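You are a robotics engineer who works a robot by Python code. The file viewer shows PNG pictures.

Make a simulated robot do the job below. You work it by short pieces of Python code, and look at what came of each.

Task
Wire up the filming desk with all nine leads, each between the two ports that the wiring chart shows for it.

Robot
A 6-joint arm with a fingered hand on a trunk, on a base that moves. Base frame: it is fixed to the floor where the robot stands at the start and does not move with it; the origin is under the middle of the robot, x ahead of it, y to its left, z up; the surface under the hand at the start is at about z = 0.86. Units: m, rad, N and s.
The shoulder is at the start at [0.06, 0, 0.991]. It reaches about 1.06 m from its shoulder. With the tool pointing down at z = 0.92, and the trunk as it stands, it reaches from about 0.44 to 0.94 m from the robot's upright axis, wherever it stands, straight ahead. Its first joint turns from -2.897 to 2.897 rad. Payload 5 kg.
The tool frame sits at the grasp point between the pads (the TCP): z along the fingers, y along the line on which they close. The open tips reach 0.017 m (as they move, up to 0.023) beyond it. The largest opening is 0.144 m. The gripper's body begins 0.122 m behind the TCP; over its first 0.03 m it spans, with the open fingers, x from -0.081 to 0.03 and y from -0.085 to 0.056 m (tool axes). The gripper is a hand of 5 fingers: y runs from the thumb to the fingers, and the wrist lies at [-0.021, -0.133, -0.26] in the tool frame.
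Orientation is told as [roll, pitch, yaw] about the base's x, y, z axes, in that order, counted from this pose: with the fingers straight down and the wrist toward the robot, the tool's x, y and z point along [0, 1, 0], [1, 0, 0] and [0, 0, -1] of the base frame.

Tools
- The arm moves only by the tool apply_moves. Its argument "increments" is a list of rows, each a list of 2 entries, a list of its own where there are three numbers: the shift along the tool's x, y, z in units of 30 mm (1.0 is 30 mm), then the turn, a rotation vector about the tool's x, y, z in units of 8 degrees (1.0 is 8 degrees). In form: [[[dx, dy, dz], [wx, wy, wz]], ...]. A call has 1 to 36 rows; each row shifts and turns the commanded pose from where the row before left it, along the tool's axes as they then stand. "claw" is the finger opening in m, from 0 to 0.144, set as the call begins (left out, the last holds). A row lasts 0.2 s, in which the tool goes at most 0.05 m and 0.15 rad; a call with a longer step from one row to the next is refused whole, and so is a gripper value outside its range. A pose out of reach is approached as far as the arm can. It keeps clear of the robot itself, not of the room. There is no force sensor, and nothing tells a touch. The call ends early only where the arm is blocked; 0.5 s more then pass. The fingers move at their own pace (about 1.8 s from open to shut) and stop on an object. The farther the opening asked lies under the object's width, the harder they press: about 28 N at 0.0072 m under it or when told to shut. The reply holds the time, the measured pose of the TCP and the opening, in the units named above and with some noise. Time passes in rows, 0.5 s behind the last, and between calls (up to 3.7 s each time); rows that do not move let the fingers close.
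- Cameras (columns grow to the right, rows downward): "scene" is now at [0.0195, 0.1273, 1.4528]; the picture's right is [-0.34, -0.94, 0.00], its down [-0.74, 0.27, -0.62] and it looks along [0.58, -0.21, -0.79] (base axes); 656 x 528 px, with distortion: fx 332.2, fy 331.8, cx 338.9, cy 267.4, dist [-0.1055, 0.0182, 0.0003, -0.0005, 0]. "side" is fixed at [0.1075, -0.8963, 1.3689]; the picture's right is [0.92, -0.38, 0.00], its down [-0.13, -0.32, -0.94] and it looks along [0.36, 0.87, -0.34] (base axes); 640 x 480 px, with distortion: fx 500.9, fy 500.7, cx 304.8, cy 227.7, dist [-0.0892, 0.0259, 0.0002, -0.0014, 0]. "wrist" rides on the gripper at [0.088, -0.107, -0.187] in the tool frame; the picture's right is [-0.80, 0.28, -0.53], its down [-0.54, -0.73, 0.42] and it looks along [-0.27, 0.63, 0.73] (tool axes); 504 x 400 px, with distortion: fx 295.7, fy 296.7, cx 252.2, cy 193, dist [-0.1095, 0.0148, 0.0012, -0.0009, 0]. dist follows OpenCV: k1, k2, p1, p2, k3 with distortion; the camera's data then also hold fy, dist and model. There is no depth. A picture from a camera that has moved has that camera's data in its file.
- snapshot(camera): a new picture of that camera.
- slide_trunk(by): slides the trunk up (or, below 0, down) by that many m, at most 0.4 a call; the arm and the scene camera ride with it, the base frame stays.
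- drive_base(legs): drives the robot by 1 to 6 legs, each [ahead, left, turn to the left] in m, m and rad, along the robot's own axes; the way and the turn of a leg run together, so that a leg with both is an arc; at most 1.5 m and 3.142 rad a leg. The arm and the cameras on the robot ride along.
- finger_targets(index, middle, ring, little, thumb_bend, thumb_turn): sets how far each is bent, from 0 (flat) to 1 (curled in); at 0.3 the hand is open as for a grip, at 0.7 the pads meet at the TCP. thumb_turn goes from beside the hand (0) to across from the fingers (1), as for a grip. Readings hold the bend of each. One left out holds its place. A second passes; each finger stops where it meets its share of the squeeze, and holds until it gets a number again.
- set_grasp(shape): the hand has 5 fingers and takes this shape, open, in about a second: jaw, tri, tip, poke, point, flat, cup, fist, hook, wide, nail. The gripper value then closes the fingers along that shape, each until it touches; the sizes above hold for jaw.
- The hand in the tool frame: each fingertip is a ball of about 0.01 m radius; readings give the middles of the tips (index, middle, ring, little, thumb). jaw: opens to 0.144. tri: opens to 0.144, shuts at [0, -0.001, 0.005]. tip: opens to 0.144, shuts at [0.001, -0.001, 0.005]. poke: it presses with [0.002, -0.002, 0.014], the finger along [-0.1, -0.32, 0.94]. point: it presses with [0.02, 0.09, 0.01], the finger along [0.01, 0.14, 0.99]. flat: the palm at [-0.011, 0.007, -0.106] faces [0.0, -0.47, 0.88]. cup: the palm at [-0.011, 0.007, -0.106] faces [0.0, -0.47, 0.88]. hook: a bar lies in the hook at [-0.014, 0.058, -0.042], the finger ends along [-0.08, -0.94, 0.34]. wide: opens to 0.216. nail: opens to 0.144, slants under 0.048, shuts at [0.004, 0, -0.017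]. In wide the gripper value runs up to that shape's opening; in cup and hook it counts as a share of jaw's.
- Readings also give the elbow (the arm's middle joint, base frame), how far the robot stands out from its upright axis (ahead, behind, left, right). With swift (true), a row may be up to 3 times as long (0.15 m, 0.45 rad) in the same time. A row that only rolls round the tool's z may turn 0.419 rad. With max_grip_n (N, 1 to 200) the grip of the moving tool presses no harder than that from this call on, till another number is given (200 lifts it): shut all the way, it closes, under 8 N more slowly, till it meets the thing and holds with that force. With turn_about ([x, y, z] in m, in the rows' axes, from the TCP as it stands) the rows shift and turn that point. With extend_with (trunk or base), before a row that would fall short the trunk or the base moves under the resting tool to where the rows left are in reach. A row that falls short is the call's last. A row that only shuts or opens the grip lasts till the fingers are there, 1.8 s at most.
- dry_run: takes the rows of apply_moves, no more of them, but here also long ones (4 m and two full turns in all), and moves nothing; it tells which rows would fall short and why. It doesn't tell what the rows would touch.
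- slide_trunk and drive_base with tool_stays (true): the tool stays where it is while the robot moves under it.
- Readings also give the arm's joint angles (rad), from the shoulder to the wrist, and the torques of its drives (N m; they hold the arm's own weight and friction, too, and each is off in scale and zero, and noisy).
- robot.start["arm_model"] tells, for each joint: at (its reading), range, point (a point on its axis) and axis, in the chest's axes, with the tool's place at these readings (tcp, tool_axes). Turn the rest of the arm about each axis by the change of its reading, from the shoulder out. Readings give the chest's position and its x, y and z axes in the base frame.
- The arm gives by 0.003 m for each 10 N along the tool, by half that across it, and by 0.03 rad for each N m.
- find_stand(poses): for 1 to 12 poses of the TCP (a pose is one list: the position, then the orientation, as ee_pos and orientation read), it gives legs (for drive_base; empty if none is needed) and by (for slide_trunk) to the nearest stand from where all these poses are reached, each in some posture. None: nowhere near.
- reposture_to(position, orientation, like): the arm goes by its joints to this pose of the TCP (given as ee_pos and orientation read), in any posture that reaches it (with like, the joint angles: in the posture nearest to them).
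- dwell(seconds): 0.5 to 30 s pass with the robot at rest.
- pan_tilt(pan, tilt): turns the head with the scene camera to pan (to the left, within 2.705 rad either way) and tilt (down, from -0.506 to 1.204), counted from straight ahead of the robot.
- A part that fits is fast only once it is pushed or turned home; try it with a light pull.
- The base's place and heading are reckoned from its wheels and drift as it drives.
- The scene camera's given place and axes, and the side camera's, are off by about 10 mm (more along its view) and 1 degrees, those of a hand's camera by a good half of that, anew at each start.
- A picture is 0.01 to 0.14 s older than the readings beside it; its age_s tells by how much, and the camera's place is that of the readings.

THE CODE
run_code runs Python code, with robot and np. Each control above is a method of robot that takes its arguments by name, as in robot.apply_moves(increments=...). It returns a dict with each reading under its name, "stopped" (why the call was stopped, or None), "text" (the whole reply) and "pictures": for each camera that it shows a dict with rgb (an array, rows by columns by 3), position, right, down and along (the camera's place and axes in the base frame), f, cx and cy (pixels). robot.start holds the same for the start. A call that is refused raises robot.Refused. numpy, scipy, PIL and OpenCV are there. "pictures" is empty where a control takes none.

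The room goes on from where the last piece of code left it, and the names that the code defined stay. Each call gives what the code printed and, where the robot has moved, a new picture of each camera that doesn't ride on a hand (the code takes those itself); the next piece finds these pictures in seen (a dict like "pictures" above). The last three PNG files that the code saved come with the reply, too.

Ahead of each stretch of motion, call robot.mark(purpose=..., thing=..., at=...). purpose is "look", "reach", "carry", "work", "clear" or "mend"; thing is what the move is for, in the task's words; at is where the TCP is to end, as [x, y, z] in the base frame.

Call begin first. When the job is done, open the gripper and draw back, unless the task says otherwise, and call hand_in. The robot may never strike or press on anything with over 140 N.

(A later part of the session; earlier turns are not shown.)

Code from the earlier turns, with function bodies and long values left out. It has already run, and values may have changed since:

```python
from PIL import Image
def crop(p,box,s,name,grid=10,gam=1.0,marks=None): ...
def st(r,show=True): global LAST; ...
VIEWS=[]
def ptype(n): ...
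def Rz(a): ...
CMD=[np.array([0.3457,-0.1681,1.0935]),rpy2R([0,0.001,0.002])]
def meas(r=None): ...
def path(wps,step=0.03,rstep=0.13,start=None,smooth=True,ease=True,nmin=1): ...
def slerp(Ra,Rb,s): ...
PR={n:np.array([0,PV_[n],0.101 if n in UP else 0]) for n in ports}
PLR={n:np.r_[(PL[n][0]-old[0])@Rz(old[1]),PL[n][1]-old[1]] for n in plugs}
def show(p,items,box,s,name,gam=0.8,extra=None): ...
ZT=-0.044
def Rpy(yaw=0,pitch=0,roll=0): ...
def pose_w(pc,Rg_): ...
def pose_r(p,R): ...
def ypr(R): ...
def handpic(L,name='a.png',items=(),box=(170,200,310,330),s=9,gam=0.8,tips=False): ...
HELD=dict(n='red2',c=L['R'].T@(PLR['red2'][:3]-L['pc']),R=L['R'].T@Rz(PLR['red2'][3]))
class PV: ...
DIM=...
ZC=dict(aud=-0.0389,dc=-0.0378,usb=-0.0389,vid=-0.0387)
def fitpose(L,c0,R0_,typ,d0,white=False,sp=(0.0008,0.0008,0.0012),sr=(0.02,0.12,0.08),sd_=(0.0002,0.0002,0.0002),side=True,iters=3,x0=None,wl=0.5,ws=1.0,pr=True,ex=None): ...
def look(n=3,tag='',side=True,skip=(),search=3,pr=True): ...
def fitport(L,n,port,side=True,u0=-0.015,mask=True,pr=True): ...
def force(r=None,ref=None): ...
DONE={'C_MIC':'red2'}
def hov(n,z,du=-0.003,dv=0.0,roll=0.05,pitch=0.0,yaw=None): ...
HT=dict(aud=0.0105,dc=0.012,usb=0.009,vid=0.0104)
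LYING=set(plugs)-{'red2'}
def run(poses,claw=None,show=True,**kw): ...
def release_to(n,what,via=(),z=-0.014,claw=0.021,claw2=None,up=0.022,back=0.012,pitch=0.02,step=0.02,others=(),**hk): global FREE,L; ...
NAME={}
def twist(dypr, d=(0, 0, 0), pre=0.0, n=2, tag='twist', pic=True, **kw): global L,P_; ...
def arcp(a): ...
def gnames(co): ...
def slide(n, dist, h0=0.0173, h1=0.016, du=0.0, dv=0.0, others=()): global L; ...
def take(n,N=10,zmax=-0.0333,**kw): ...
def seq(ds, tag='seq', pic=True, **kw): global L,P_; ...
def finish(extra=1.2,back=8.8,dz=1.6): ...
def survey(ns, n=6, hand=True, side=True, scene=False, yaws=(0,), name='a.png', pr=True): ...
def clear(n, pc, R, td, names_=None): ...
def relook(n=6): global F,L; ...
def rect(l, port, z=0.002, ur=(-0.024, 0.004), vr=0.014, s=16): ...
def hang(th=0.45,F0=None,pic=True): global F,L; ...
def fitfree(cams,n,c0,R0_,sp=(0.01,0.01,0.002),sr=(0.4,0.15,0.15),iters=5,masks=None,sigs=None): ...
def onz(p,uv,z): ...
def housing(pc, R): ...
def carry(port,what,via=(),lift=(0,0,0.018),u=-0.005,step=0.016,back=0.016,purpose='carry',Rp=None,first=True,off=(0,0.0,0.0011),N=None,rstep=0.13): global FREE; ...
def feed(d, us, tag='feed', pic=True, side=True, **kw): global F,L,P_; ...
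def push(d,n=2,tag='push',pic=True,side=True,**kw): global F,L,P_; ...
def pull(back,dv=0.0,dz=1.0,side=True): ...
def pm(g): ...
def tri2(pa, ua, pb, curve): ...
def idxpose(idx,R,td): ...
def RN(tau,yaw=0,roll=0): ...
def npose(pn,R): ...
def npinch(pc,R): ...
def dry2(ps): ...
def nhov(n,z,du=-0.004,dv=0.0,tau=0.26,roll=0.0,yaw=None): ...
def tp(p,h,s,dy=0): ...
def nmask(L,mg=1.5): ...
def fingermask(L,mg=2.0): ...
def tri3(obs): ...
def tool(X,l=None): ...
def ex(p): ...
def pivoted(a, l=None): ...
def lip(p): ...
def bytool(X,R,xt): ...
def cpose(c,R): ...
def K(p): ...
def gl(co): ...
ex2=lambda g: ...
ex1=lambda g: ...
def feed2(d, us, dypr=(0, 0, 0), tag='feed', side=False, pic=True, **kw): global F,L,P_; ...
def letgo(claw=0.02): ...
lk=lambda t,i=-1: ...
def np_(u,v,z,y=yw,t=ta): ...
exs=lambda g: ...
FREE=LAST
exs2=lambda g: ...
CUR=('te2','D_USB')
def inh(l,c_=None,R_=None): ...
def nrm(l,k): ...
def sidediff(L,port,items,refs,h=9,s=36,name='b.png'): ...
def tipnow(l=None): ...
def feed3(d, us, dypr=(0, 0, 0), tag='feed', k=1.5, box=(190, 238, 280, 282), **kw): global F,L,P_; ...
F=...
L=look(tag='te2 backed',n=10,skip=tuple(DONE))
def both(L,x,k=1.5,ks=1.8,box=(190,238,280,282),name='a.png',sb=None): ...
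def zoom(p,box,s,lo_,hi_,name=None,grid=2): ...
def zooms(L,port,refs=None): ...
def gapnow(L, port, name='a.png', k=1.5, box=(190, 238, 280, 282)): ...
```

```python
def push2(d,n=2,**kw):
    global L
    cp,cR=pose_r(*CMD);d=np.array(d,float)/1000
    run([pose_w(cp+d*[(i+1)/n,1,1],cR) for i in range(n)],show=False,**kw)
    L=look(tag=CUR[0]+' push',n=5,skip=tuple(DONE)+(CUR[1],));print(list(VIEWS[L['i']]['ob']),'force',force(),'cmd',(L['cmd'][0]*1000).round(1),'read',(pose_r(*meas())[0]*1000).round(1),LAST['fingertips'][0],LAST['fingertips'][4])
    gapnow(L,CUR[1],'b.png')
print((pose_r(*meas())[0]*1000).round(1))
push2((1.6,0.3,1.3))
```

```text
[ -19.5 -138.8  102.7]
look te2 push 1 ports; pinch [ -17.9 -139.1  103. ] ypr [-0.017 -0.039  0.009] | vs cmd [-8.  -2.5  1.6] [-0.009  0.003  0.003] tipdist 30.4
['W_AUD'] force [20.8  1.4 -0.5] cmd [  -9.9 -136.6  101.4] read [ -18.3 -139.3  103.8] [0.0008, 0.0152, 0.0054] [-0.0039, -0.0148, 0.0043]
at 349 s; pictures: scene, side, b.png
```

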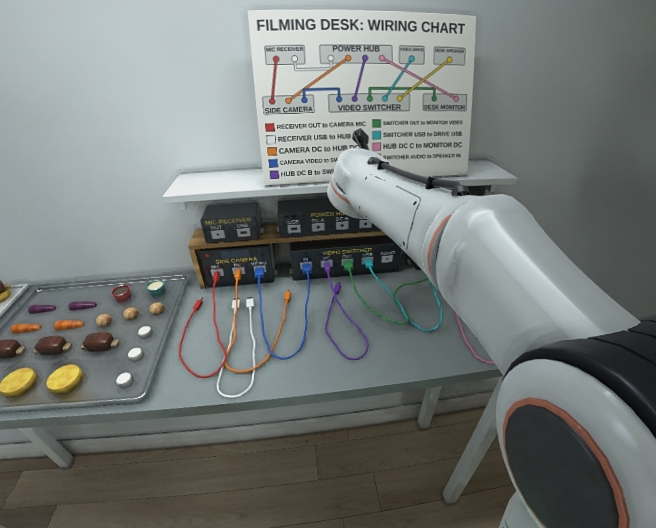

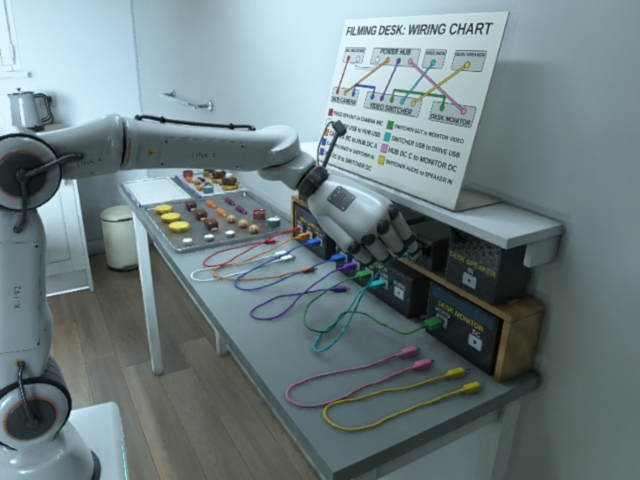

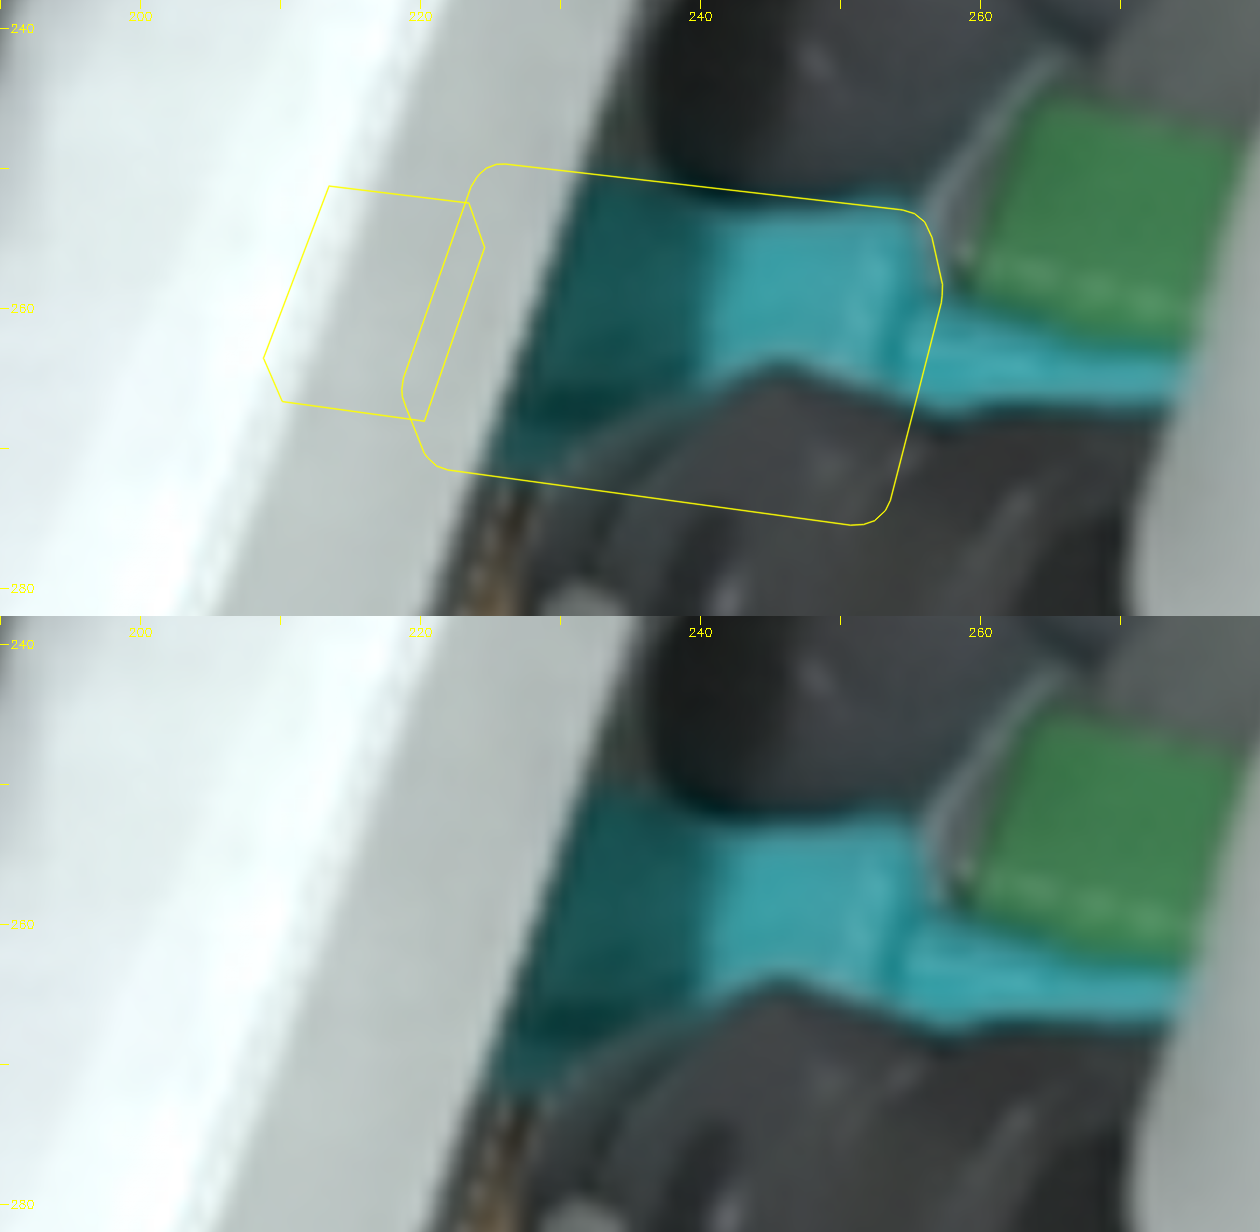

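```python
cp,cR=pose_r(*CMD)
robot.mark(purpose='work',thing='light pull on '+NAME['te2']+' in D_USB',at=pose_w(cp+[-0.013,0,0],cR)[0].tolist())
run([pose_w(cp+np.array([-13.0,-1.8,0.6])/1000*f,cR) for f in(0.35,0.7,1)],show=False)
L=look(tag='te2 pull',n=6,skip=tuple(DONE)+(CUR[1],));print(list(VIEWS[L['i']]['ob']),'force',force(),'cmd',(L['cmd'][0]*1000).round(1),'read',(pose_r(*meas())[0]*1000).round(1),LAST['fingertips'][0],LAST['fingertips'][4])
gapnow(L,CUR[1],'b.png')
```

```text
look te2 pull 1 ports; pinch [ -20.2 -139.4  101.2] ypr [-0.008 -0.045  0.005] | vs cmd [ 2.6 -1.  -0.8] [-0.    -0.003 -0.001] tipdist 31.4
['W_AUD'] force [-5.9  0.8 -0.2] cmd [ -22.9 -138.4  102. ] read [ -19.6 -138.7  102.3] [0.0008, 0.0152, 0.0054] [-0.0013, -0.0161, 0.0035]
at 350 s; pictures: scene, side, b.png
```

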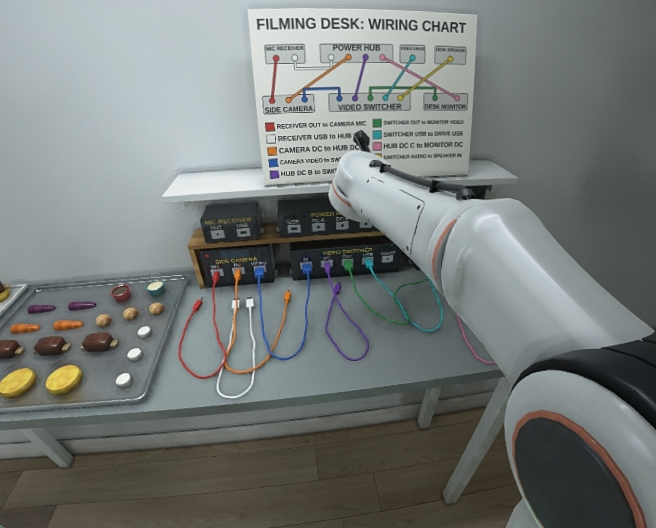

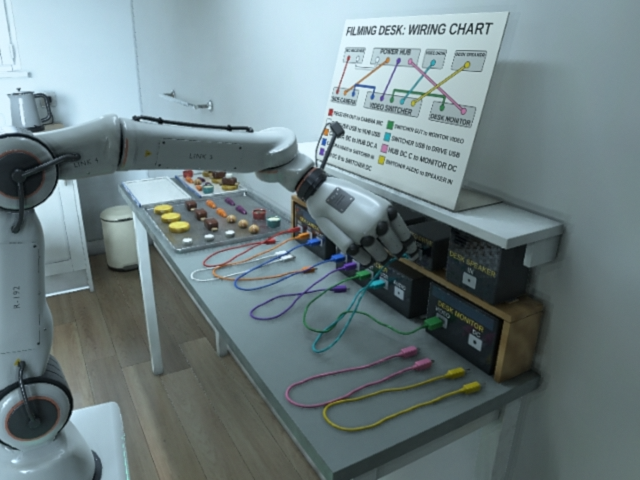

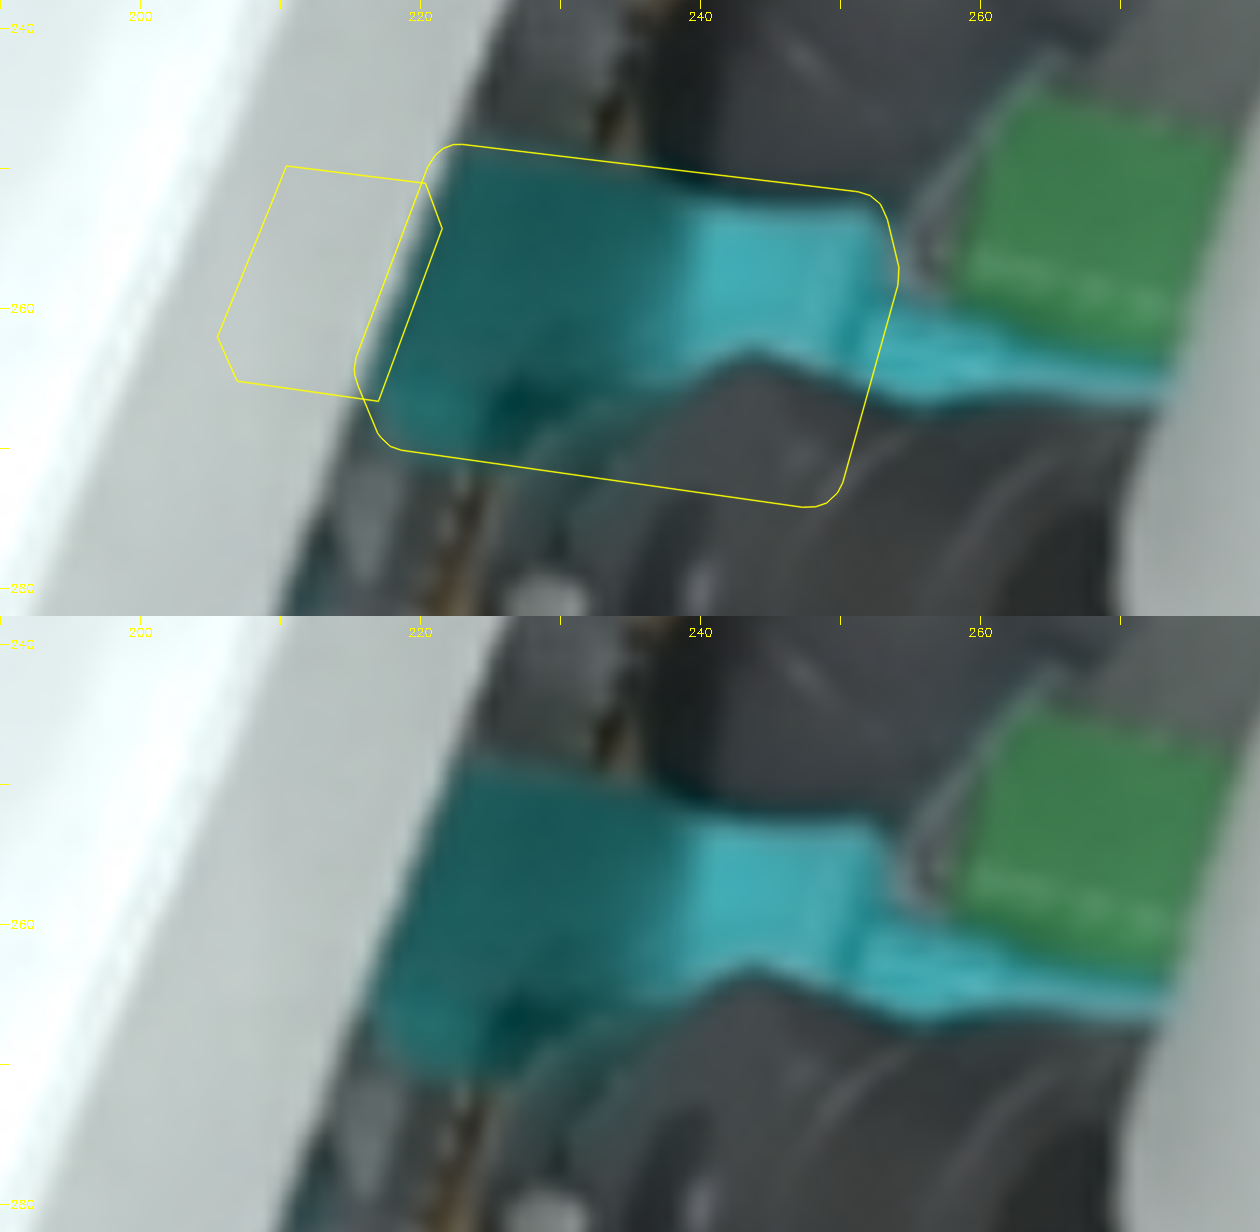

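```python
LYING.discard('te1');LYING.discard('te2')
L=release_to('ye1',NAME['ye1'],via=((-0.075,-0.185,0.125),(-0.085,-0.275,0.06)),claw=0.02,claw2=None,up=0.017,back=0.024,pitch=0.02,step=0.025,du=-0.004,dv=0.001,roll=0.07,others=('ye2',))
S=survey((),scene=True)
crop(S['side'],(270,200,520,440),6,'b.png',gam=0.7)
print(fitport(dict(S,cam=S['cam']),'te2','D_USB',mask=False)['gap'] if False else '')
show(S['side'],[(PR['D_USB']-[0.0141,0,0],np.eye(3),'usb'),(PR['W_USB']-[0.0141,0,0],np.eye(3),'usb')],(355,235,435,300),16,'c.png',0.6);
```

```text
t 354.8 stop None uvz [-0.0545 -0.309  -0.0106] err mm [-1.1 -0.1 -0.4] rot [0.    0.001 0.001] w 0.0216 
   tips [0.0004, 0.0205, 0.0055] [-0.0004, -0.0207, 0.0038] tau [0.46, -21.75, -0.31, -13.93, -1.94, -0.72, 0.03] chestz 0.8611
look ye1 hover 2 ports; pinch [ -49.5 -308.7  -14.6] ypr [-0.133  0.019  0.071] | vs cmd [ 0.5 -0.2 -0.6] [ 0.004 -0.001  0.001] tipdist 41.2
lying ye1 [ -46.3 -309.9  -38.9] -0.104 moved [-0.04  0.18  0.03] cost/n 0.6
lying ye2 [ -50.6 -347.2  -38.9] -0.195 moved [ 1.79  1.77 -0.06] cost/n 1.1
at 355 s; pictures: scene, side, a.png, b.png, c.png
```

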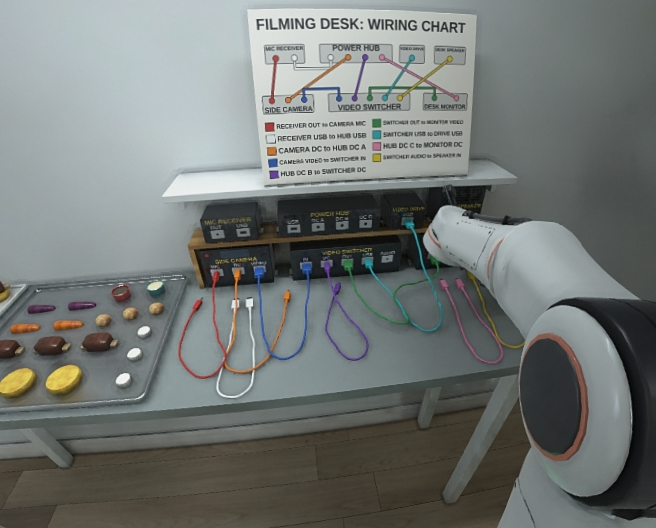

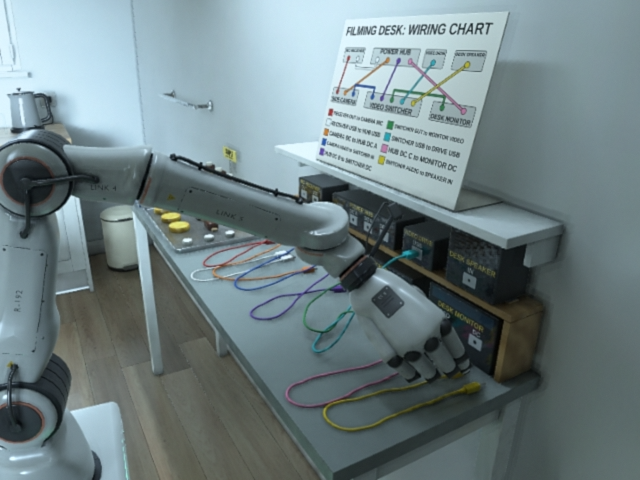

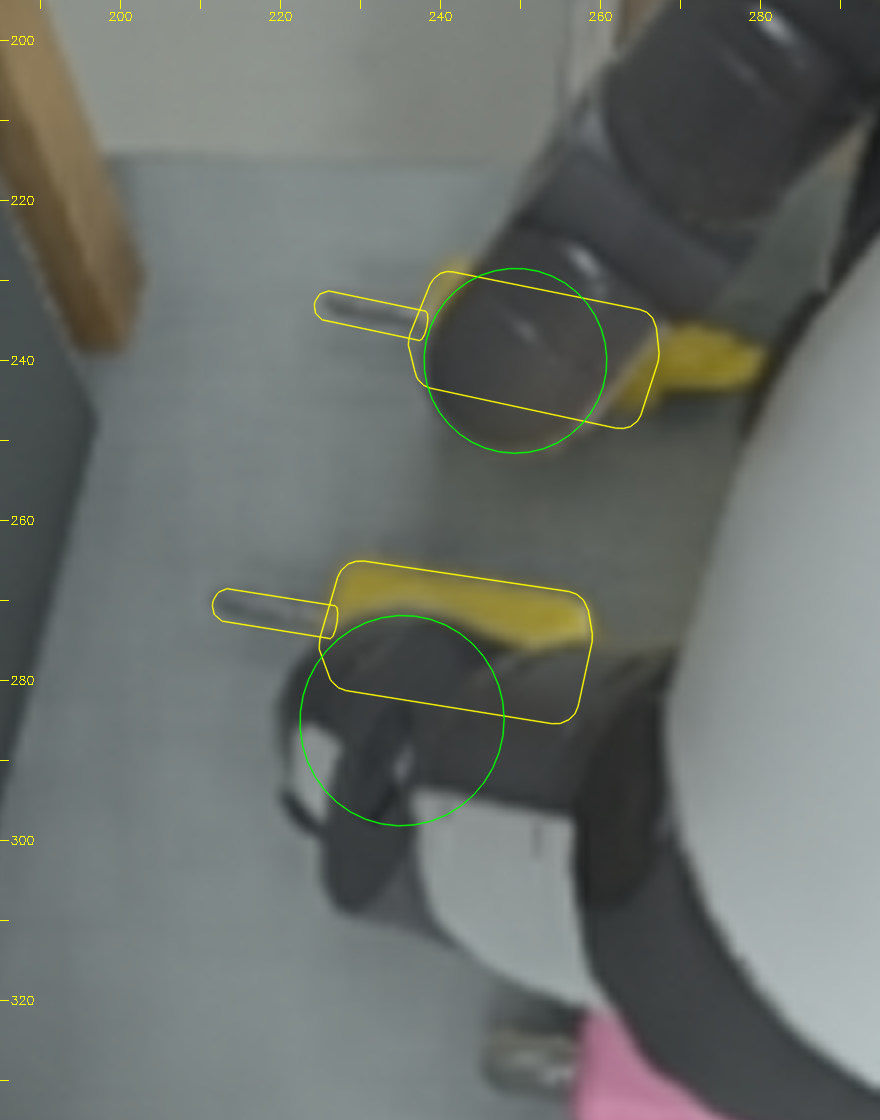

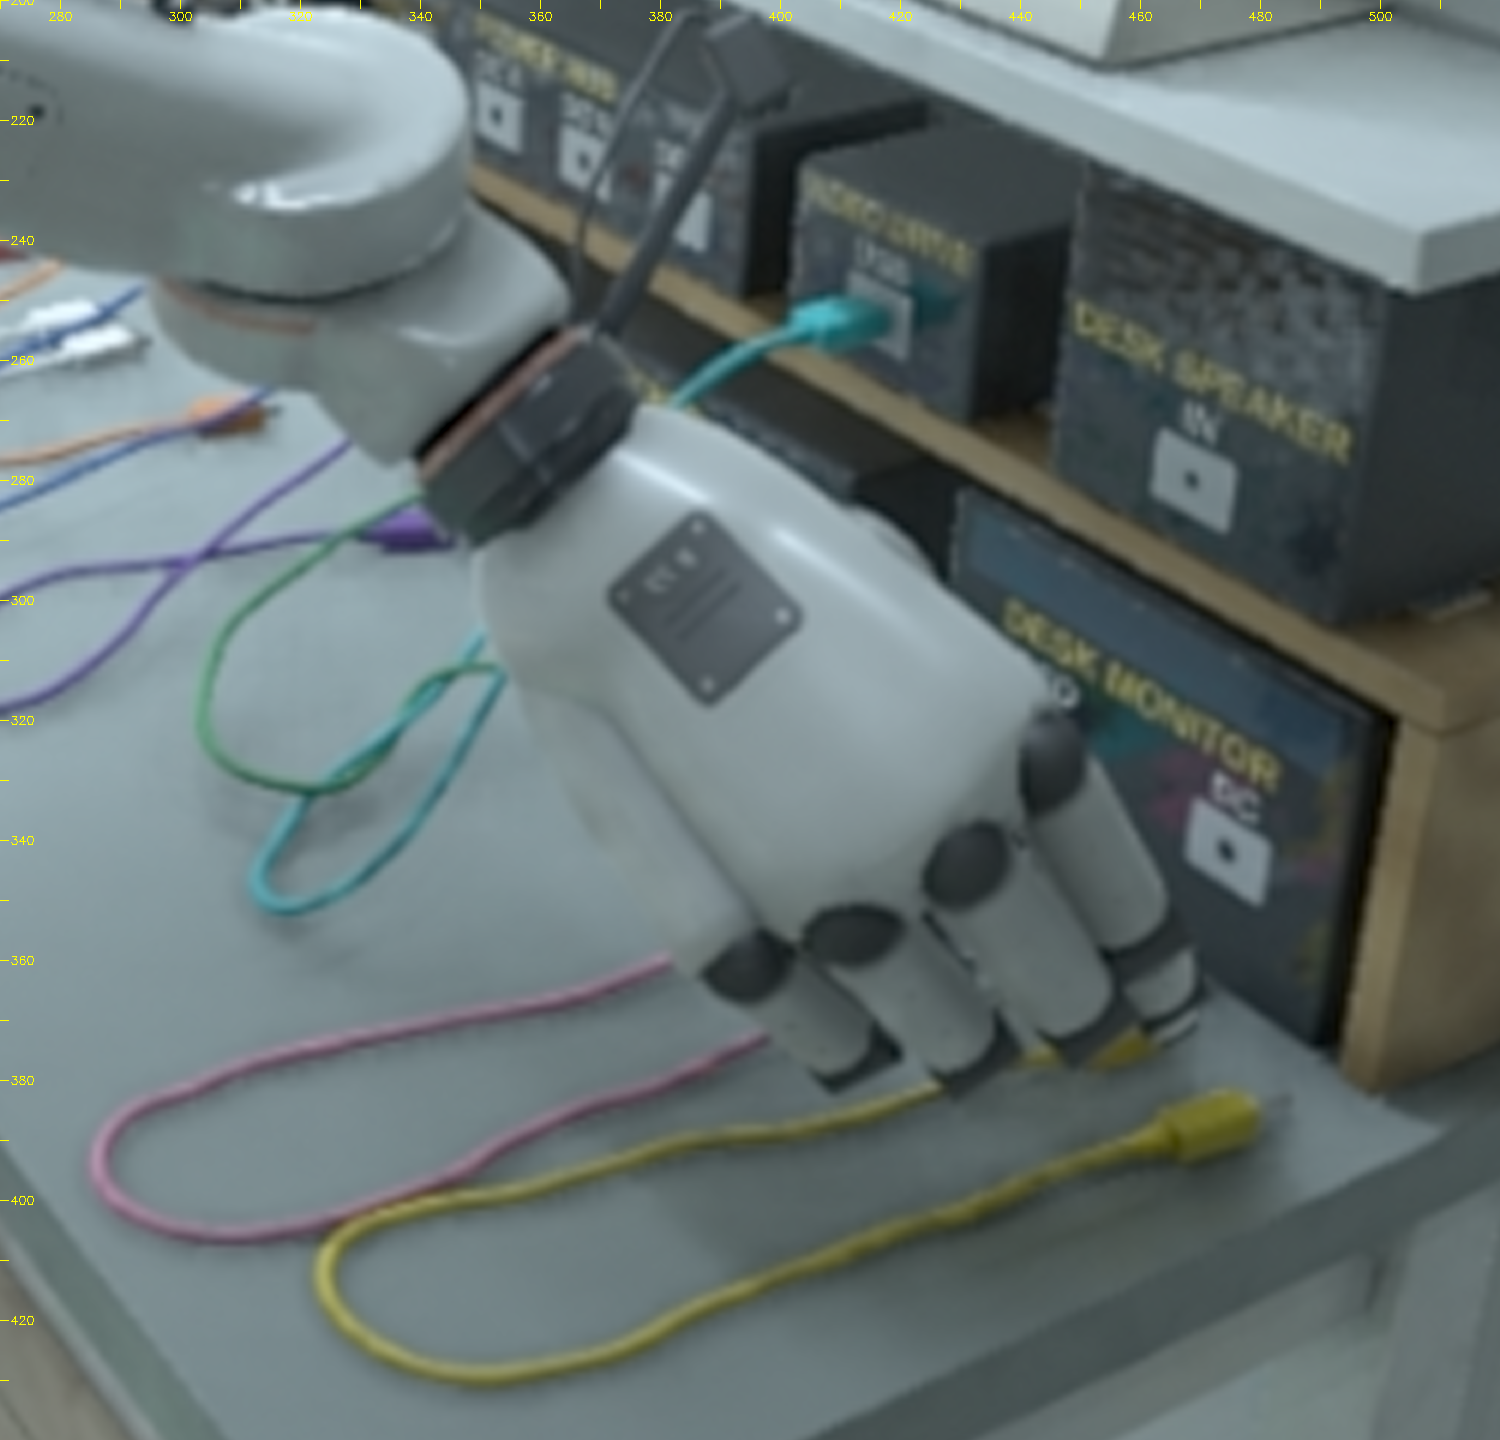

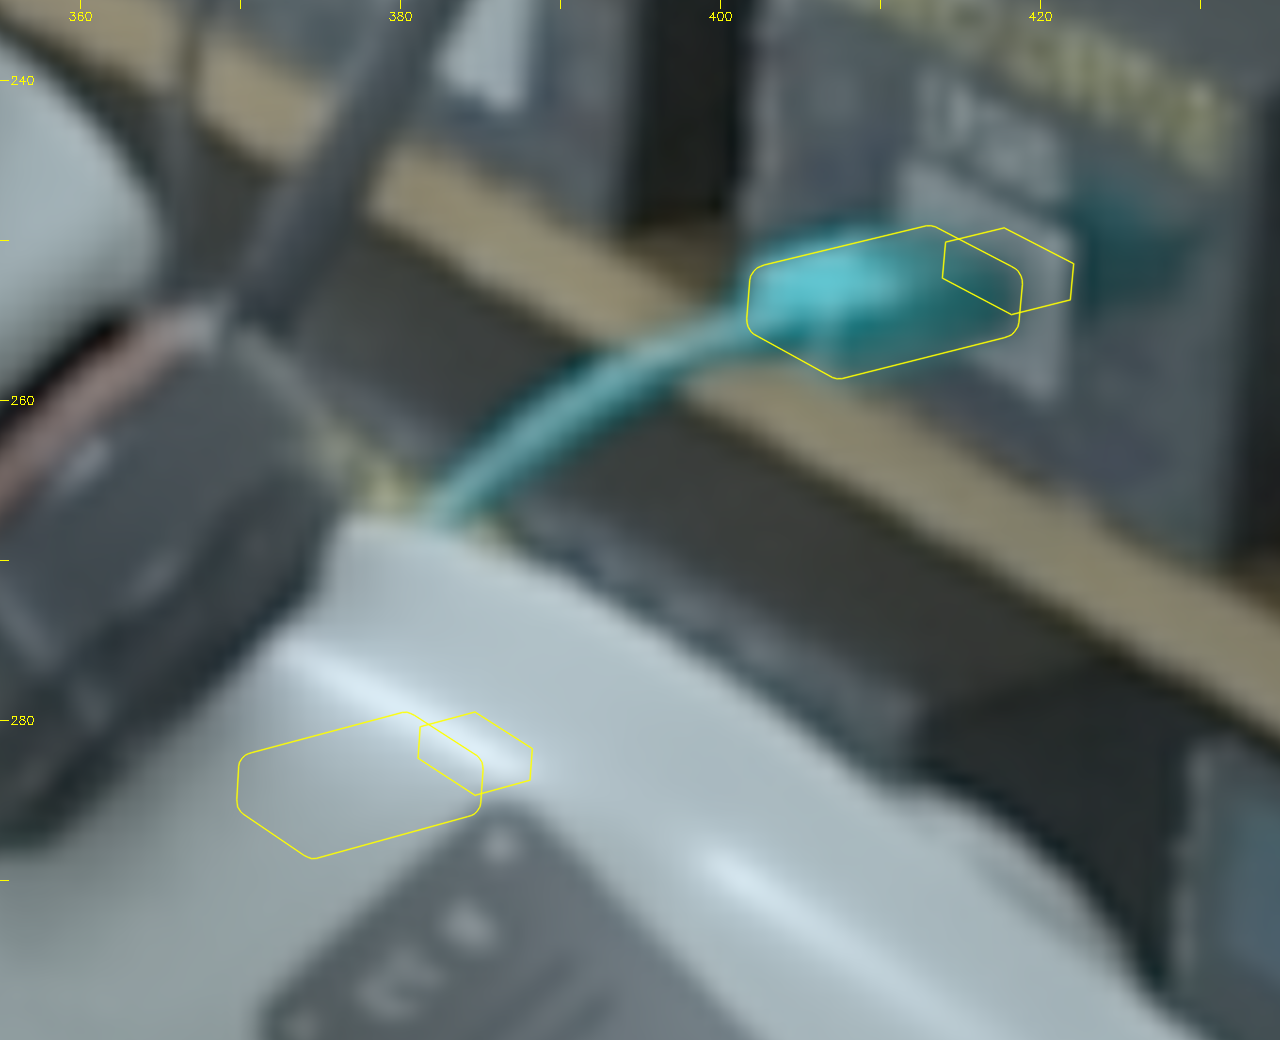

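```python
PLR['ye1'][3]=-0.125;PLR['ye2']=np.array([-0.0517,-0.3485,-0.0389,-0.14])
print(clear('ye1',*hov('ye1',-0.0338,du=-0.004,dv=0.001,roll=0.07,pitch=0.02),0.036,names_=('ye2','pi2')))
take('ye1',N=8,du=-0.004,dv=0.0011,roll=0.07,pitch=0.02,claw=0.0148)
```

```text
{'index-ye2': np.float64(0.4)}
look ye1 open 1 ports; pinch [ -50.  -308.3  -33.8] ypr [-0.122  0.018  0.073] | vs cmd [ 0.1 -0.   2.2] [ 0.003 -0.002  0.003] tipdist 35.3
[ 1.6 -1.  -6.2] [[-51.8, -326.7, -34.3], [-47.2, -291.8, -31.4]]
lying ye1 [ -46.2 -309.8  -38.9] -0.134 moved [ 0.06  0.07 -0.01] cost/n 1.9
tips in plug frame [[-3.3, -17.5, 4.6], [-3.4, 17.7, 7.5]]
look ye1 shut 1 ports; pinch [ -50.1 -308.5  -34.1] ypr [-0.123  0.018  0.073] | vs cmd [-0.  -0.2  1.9] [ 0.002 -0.002  0.003] tipdist 29.8
[ 0.6 -0.3 -5.8] [[-49.6, -324.1, -33.1], [-47.0, -294.4, -32.0]]
fit c [ -45.5 -309.1  -38.9] ypr [-0.111  0.    -0.007] TIP [ -18.4 -312.1  -38.9] d [0.7 0.7 0. ] [ 0.023  0.    -0.007] [-0.3 -0.2 -0. ] cost 24.4 sd [0.14 0.21 0.05 0.01 0.   0.03]
in hand [ 4.7 -0.4 -4.7] [ 0.013 -0.017 -0.08 ]
at 357 s; pictures: scene, side, b.png, a.png
```

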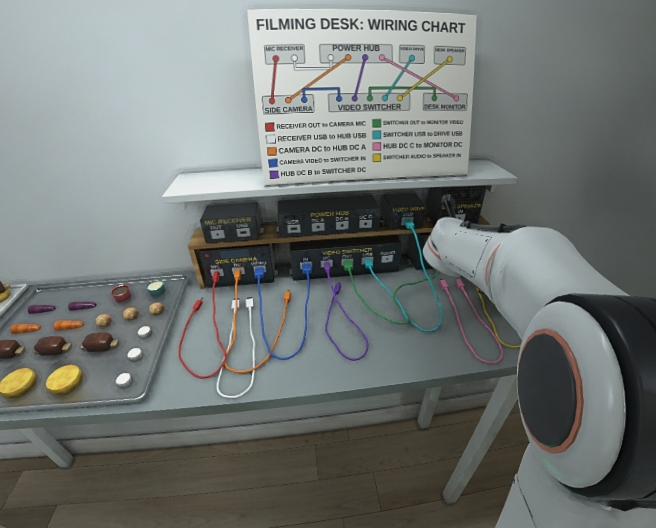

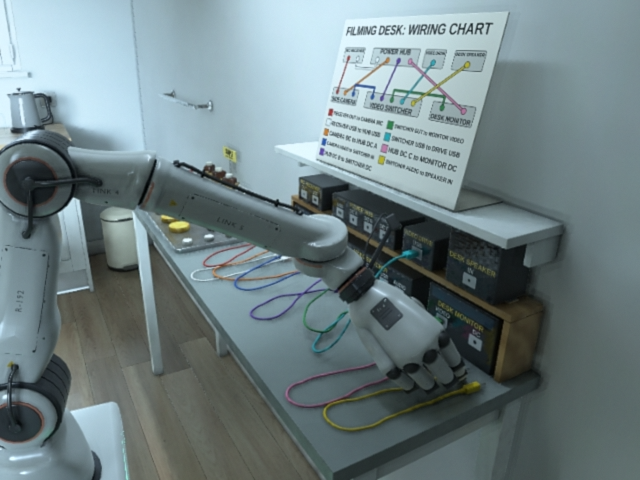

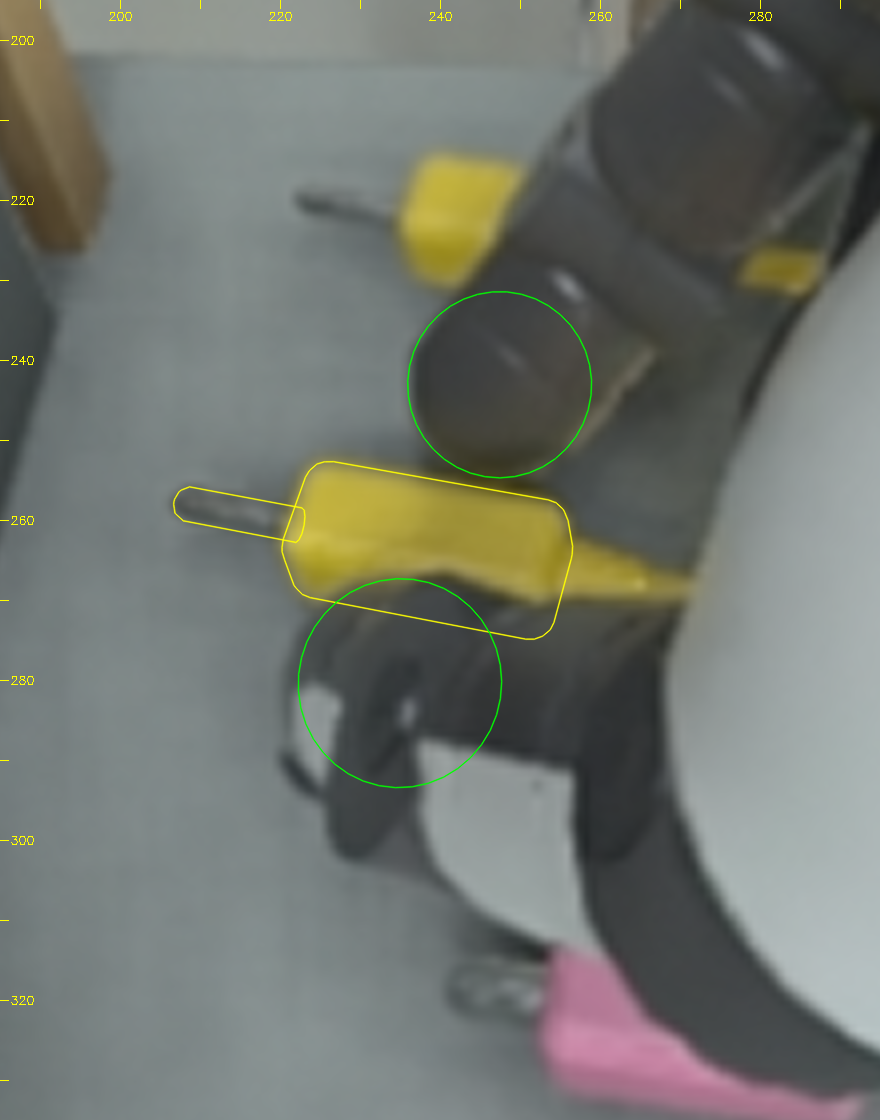

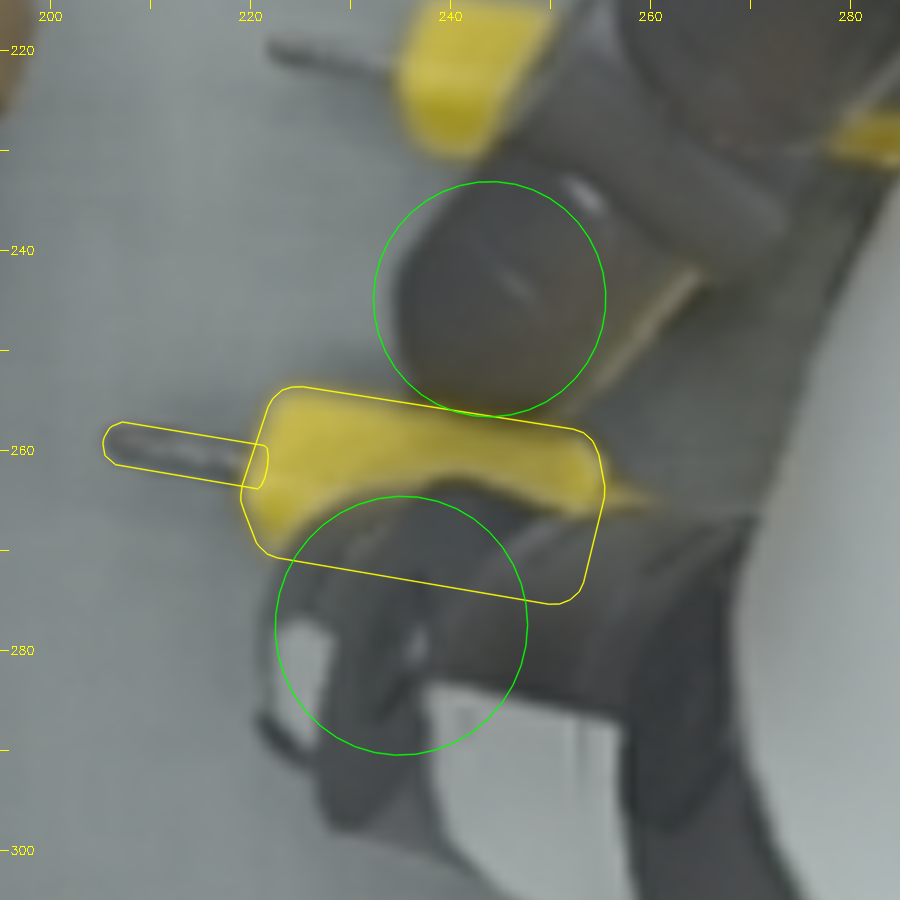

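```python
def stackpress(rest,yaw,du=0.003,dv=0.0,roll=0.035,pitch=0.0,depth=0.0078,lift=0.016,off=(0,0.0,0),step=0.012,via=(),go_on=True):
    global L,F,FREE
    n=HELD['n'];typ=ptype(n);cp,cR=pose_r(*CMD);rt=ptype(rest)
    zc=2*ZC[rt]-ZT+(ZC[typ]-ZT)+ZOFF
    c=PLR[rest][:3]+Rz(PLR[rest][3])@[du,dv,0];c[2]=zc
    Rh=Rpy(yaw-ypr(HELD['R'])[0],pitch-ypr(HELD['R'])[1],roll);pc=c-Rh@HELD['c']+off;stackpress.z=zc;stackpress.pose=(pc,Rh)
    robot.mark(purpose='carry',thing=NAME[n]+' (seat it deeper in the pinch on a lying plug)',at=pose_w(pc-[0,0,depth],Rh)[0].tolist())
    fs=[pose_w(cp+[0,0,z],cR) for z in(0.003,0.009)]
    ps=fs+path([pose_w(cp+[0,0,lift+0.002],cR)]+[pose_w(np.array(p),slerp(cR,Rh,0.5)) for p in via]+[pose_w(pc+[0,0,0.0055],Rh)],step=step,rstep=0.1,start=fs[-1])
    run(ps,show=False);FREE=LAST
    L=look(tag=n+' over '+rest,n=3,skip=tuple(DONE));x=inh(L)
    F=fitpose(L,x[0],x[1],typ,HELD['d'],white=n[:2]=='wh',sp=(0.001,0.0004,0.0012),sr=(0.03,0.1,0.05),side=False)
    print('held plug in rest frame',(((F['c']-PLR[rest][:3])@Rz(PLR[rest][3]))*1000).round(1),'contact z',round(zc*1000,1))
    handpic(L,'a.png',items=[(F['c'],F['R'],typ),(PLR[rest][:3],Rz(PLR[rest][3]),rt)],box=(195,215,285,305),s=10,gam=0.7,tips=True)
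def press(depth=0.0078,d=(0,0),N=None):
    global L,F
    n=HELD['n'];typ=ptype(n);pc,Rh=stackpress.pose;cp,cR=pose_r(*CMD);e_=np.r_[np.array(d)/1000,0]
    kw={} if N is None else dict(claw=0.0,max_grip_n=N)
    zs=[z for z in np.arange(0.002,-depth,-0.003) if pc[2]+z<cp[2]-0.001]+[-depth]
    run([pose_w(np.r_[(cp+e_)[:2],pc[2]+z],cR) for z in zs],show=False,**kw)
    L=look(tag=n+' pressed',n=4,skip=tuple(DONE));print(force(),LAST['gripper_width']);x=inh(L)
    F=fitpose(L,np.r_[x[0][:2],stackpress.z],Rz(ypr(x[1])[0]),typ,HELD['d'],white=n[:2]=='wh',sp=(0.003,0.003,0.0003),sr=(0.1,0.02,0.03),sd_=(0.0003,0.0003,0.0002),side=False,iters=5)
    print('tips in plug frame',(((L['tips']-F['c'])@F['R'])*1000).round(1).tolist())
    handpic(L,'b.png',items=[(F['c'],F['R'],typ)],box=(195,215,285,305),s=10,gam=0.7,tips=True)
def adopt():
    HELD.update(c=L['R'].T@(F['c']-L['pc']),R=L['R'].T@F['R'],d=F['d']);HELD['c0']=HELD['c'];HELD['R0']=HELD['R'];print('in hand',(HELD['c']*1000).round(1),ypr(HELD['R']).round(3))
print(ZT,ZC,HT);ZOFF=0.0
stackpress('pi2',0.0,off=(0,0.0005,0.0007))
```

```text
-0.044 {'aud': -0.0389, 'dc': -0.0378, 'usb': -0.0389, 'vid': -0.0387} {'aud': 0.0105, 'dc': 0.012, 'usb': 0.009, 'vid': 0.0104}
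look ye1 over pi2 2 ports; pinch [ -79.5 -265.2  -15.6] ypr [-0.013  0.015  0.032] | vs cmd [ 0.1 -1.1 -0.1] [ 0.    -0.003 -0.003] tipdist 29.7
fit c [ -74.8 -265.1  -20.9] ypr [ 0.008  0.062 -0.049] TIP [ -47.6 -264.9  -22.6] d [ 0.4  0.4 -0.4] [ 0.011  0.064 -0.001] [ 0.  -0.1 -0.1] cost 47.5 sd [0.21 0.32 0.59 0.02 0.03 0.04]
held plug in rest frame [ 3.2 -0.3 16.9] contact z -26.5
at 359 s; pictures: scene, side, a.png
```

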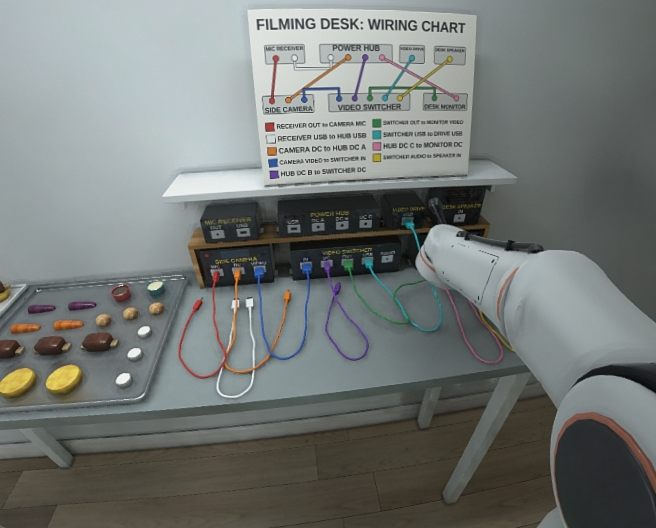

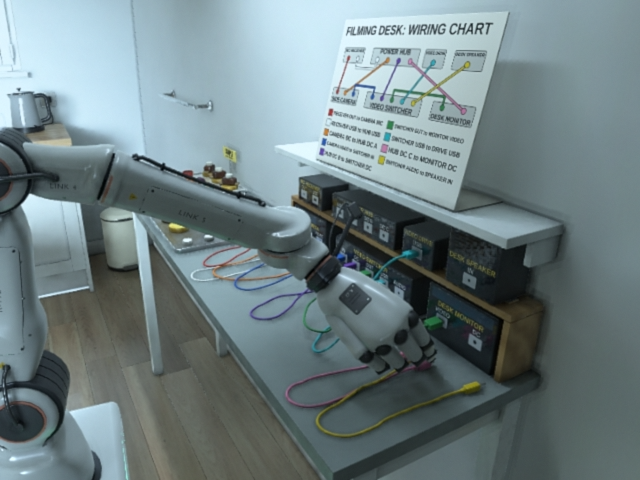

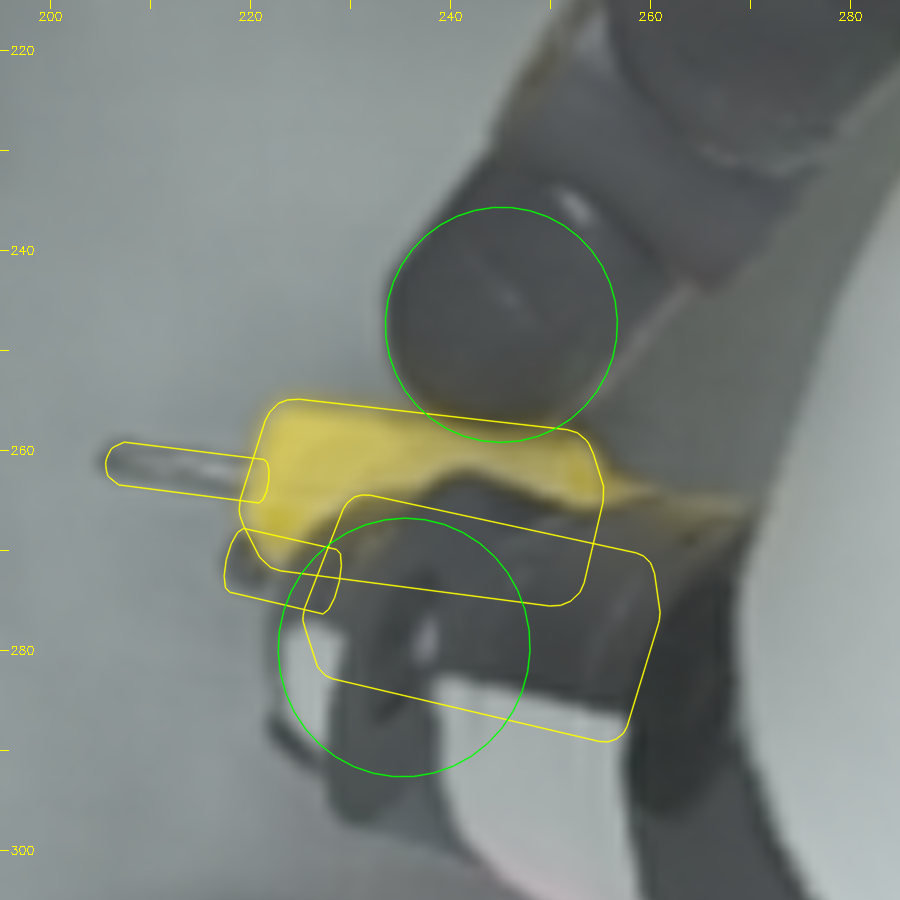

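```python
press(0.008,d=(0,0.2))
```

```text
look ye1 pressed 2 ports; pinch [ -79.4 -265.2  -24.1] ypr [-0.01   0.009  0.032] | vs cmd [ 0.2 -1.4  4.9] [ 0.003 -0.009 -0.003] tipdist 28.6
[ 0.6  0.9 -9.8] 0.0079
fit c [ -74.5 -266.2  -26.4] ypr [ 0.011  0.004 -0.003] TIP [ -47.2 -265.9  -26.5] d [ 0.2 -0.7  0.1] [ 0.008  0.004 -0.003] [ 0.1  0.1 -0. ] cost 22.3 sd [0.2  0.27 0.29 0.02 0.02 0.03]
tips in plug frame [[-3.4, -14.2, 3.5], [-2.4, 14.2, 5.6]]
at 360 s; pictures: scene, side, b.png
```

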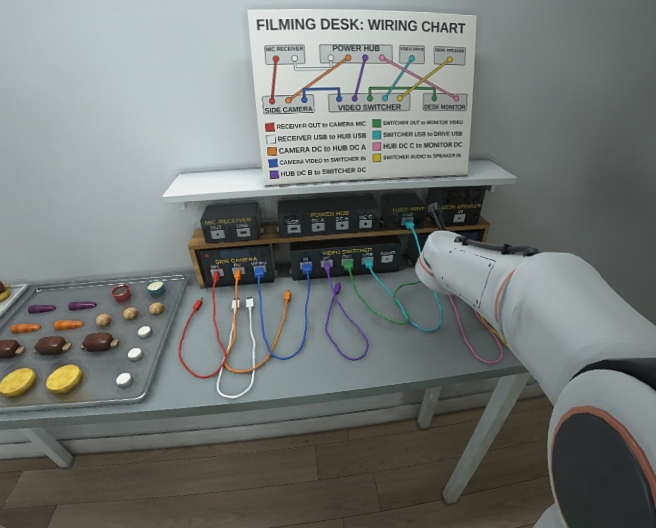

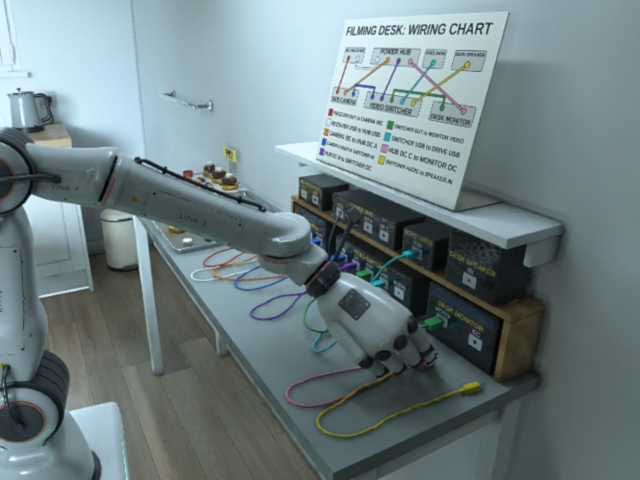

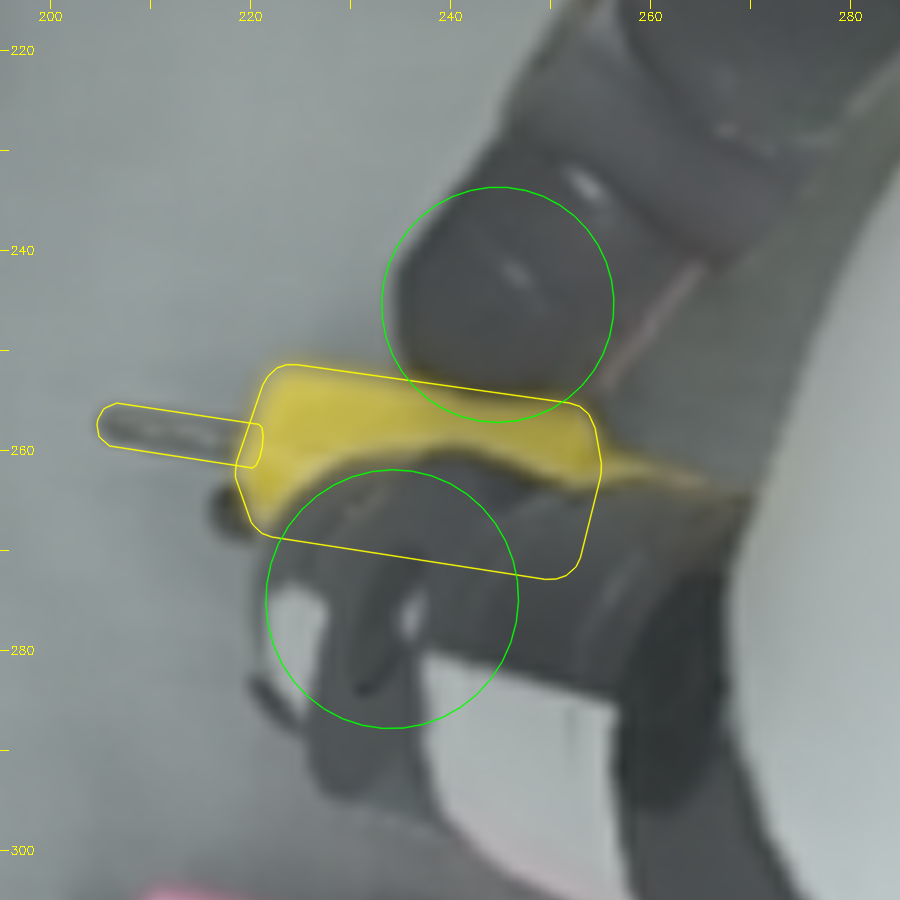

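```python
press(0.0092,N=4.5)
```

```text
look ye1 pressed 2 ports; pinch [ -80.1 -264.6  -30.3] ypr [-0.01   0.014  0.034] | vs cmd [-0.5 -0.7 -0.1] [ 0.003 -0.003 -0.001] tipdist 28.7
[-1.9  2.1 -6. ] 0.0071
fit c [ -75.5 -264.5  -26.4] ypr [-0.001  0.005 -0.009] TIP [ -48.1 -264.5  -26.5] d [-0.   0.5  0.1] [-0.003  0.005 -0.009] [ 0.1  0.  -0. ] cost 35.7 sd [0.18 0.23 0.29 0.01 0.02 0.03]
tips in plug frame [[-3.0, -15.3, -2.9], [-1.4, 13.3, -1.9]]
at 361 s; pictures: scene, side, b.png
```

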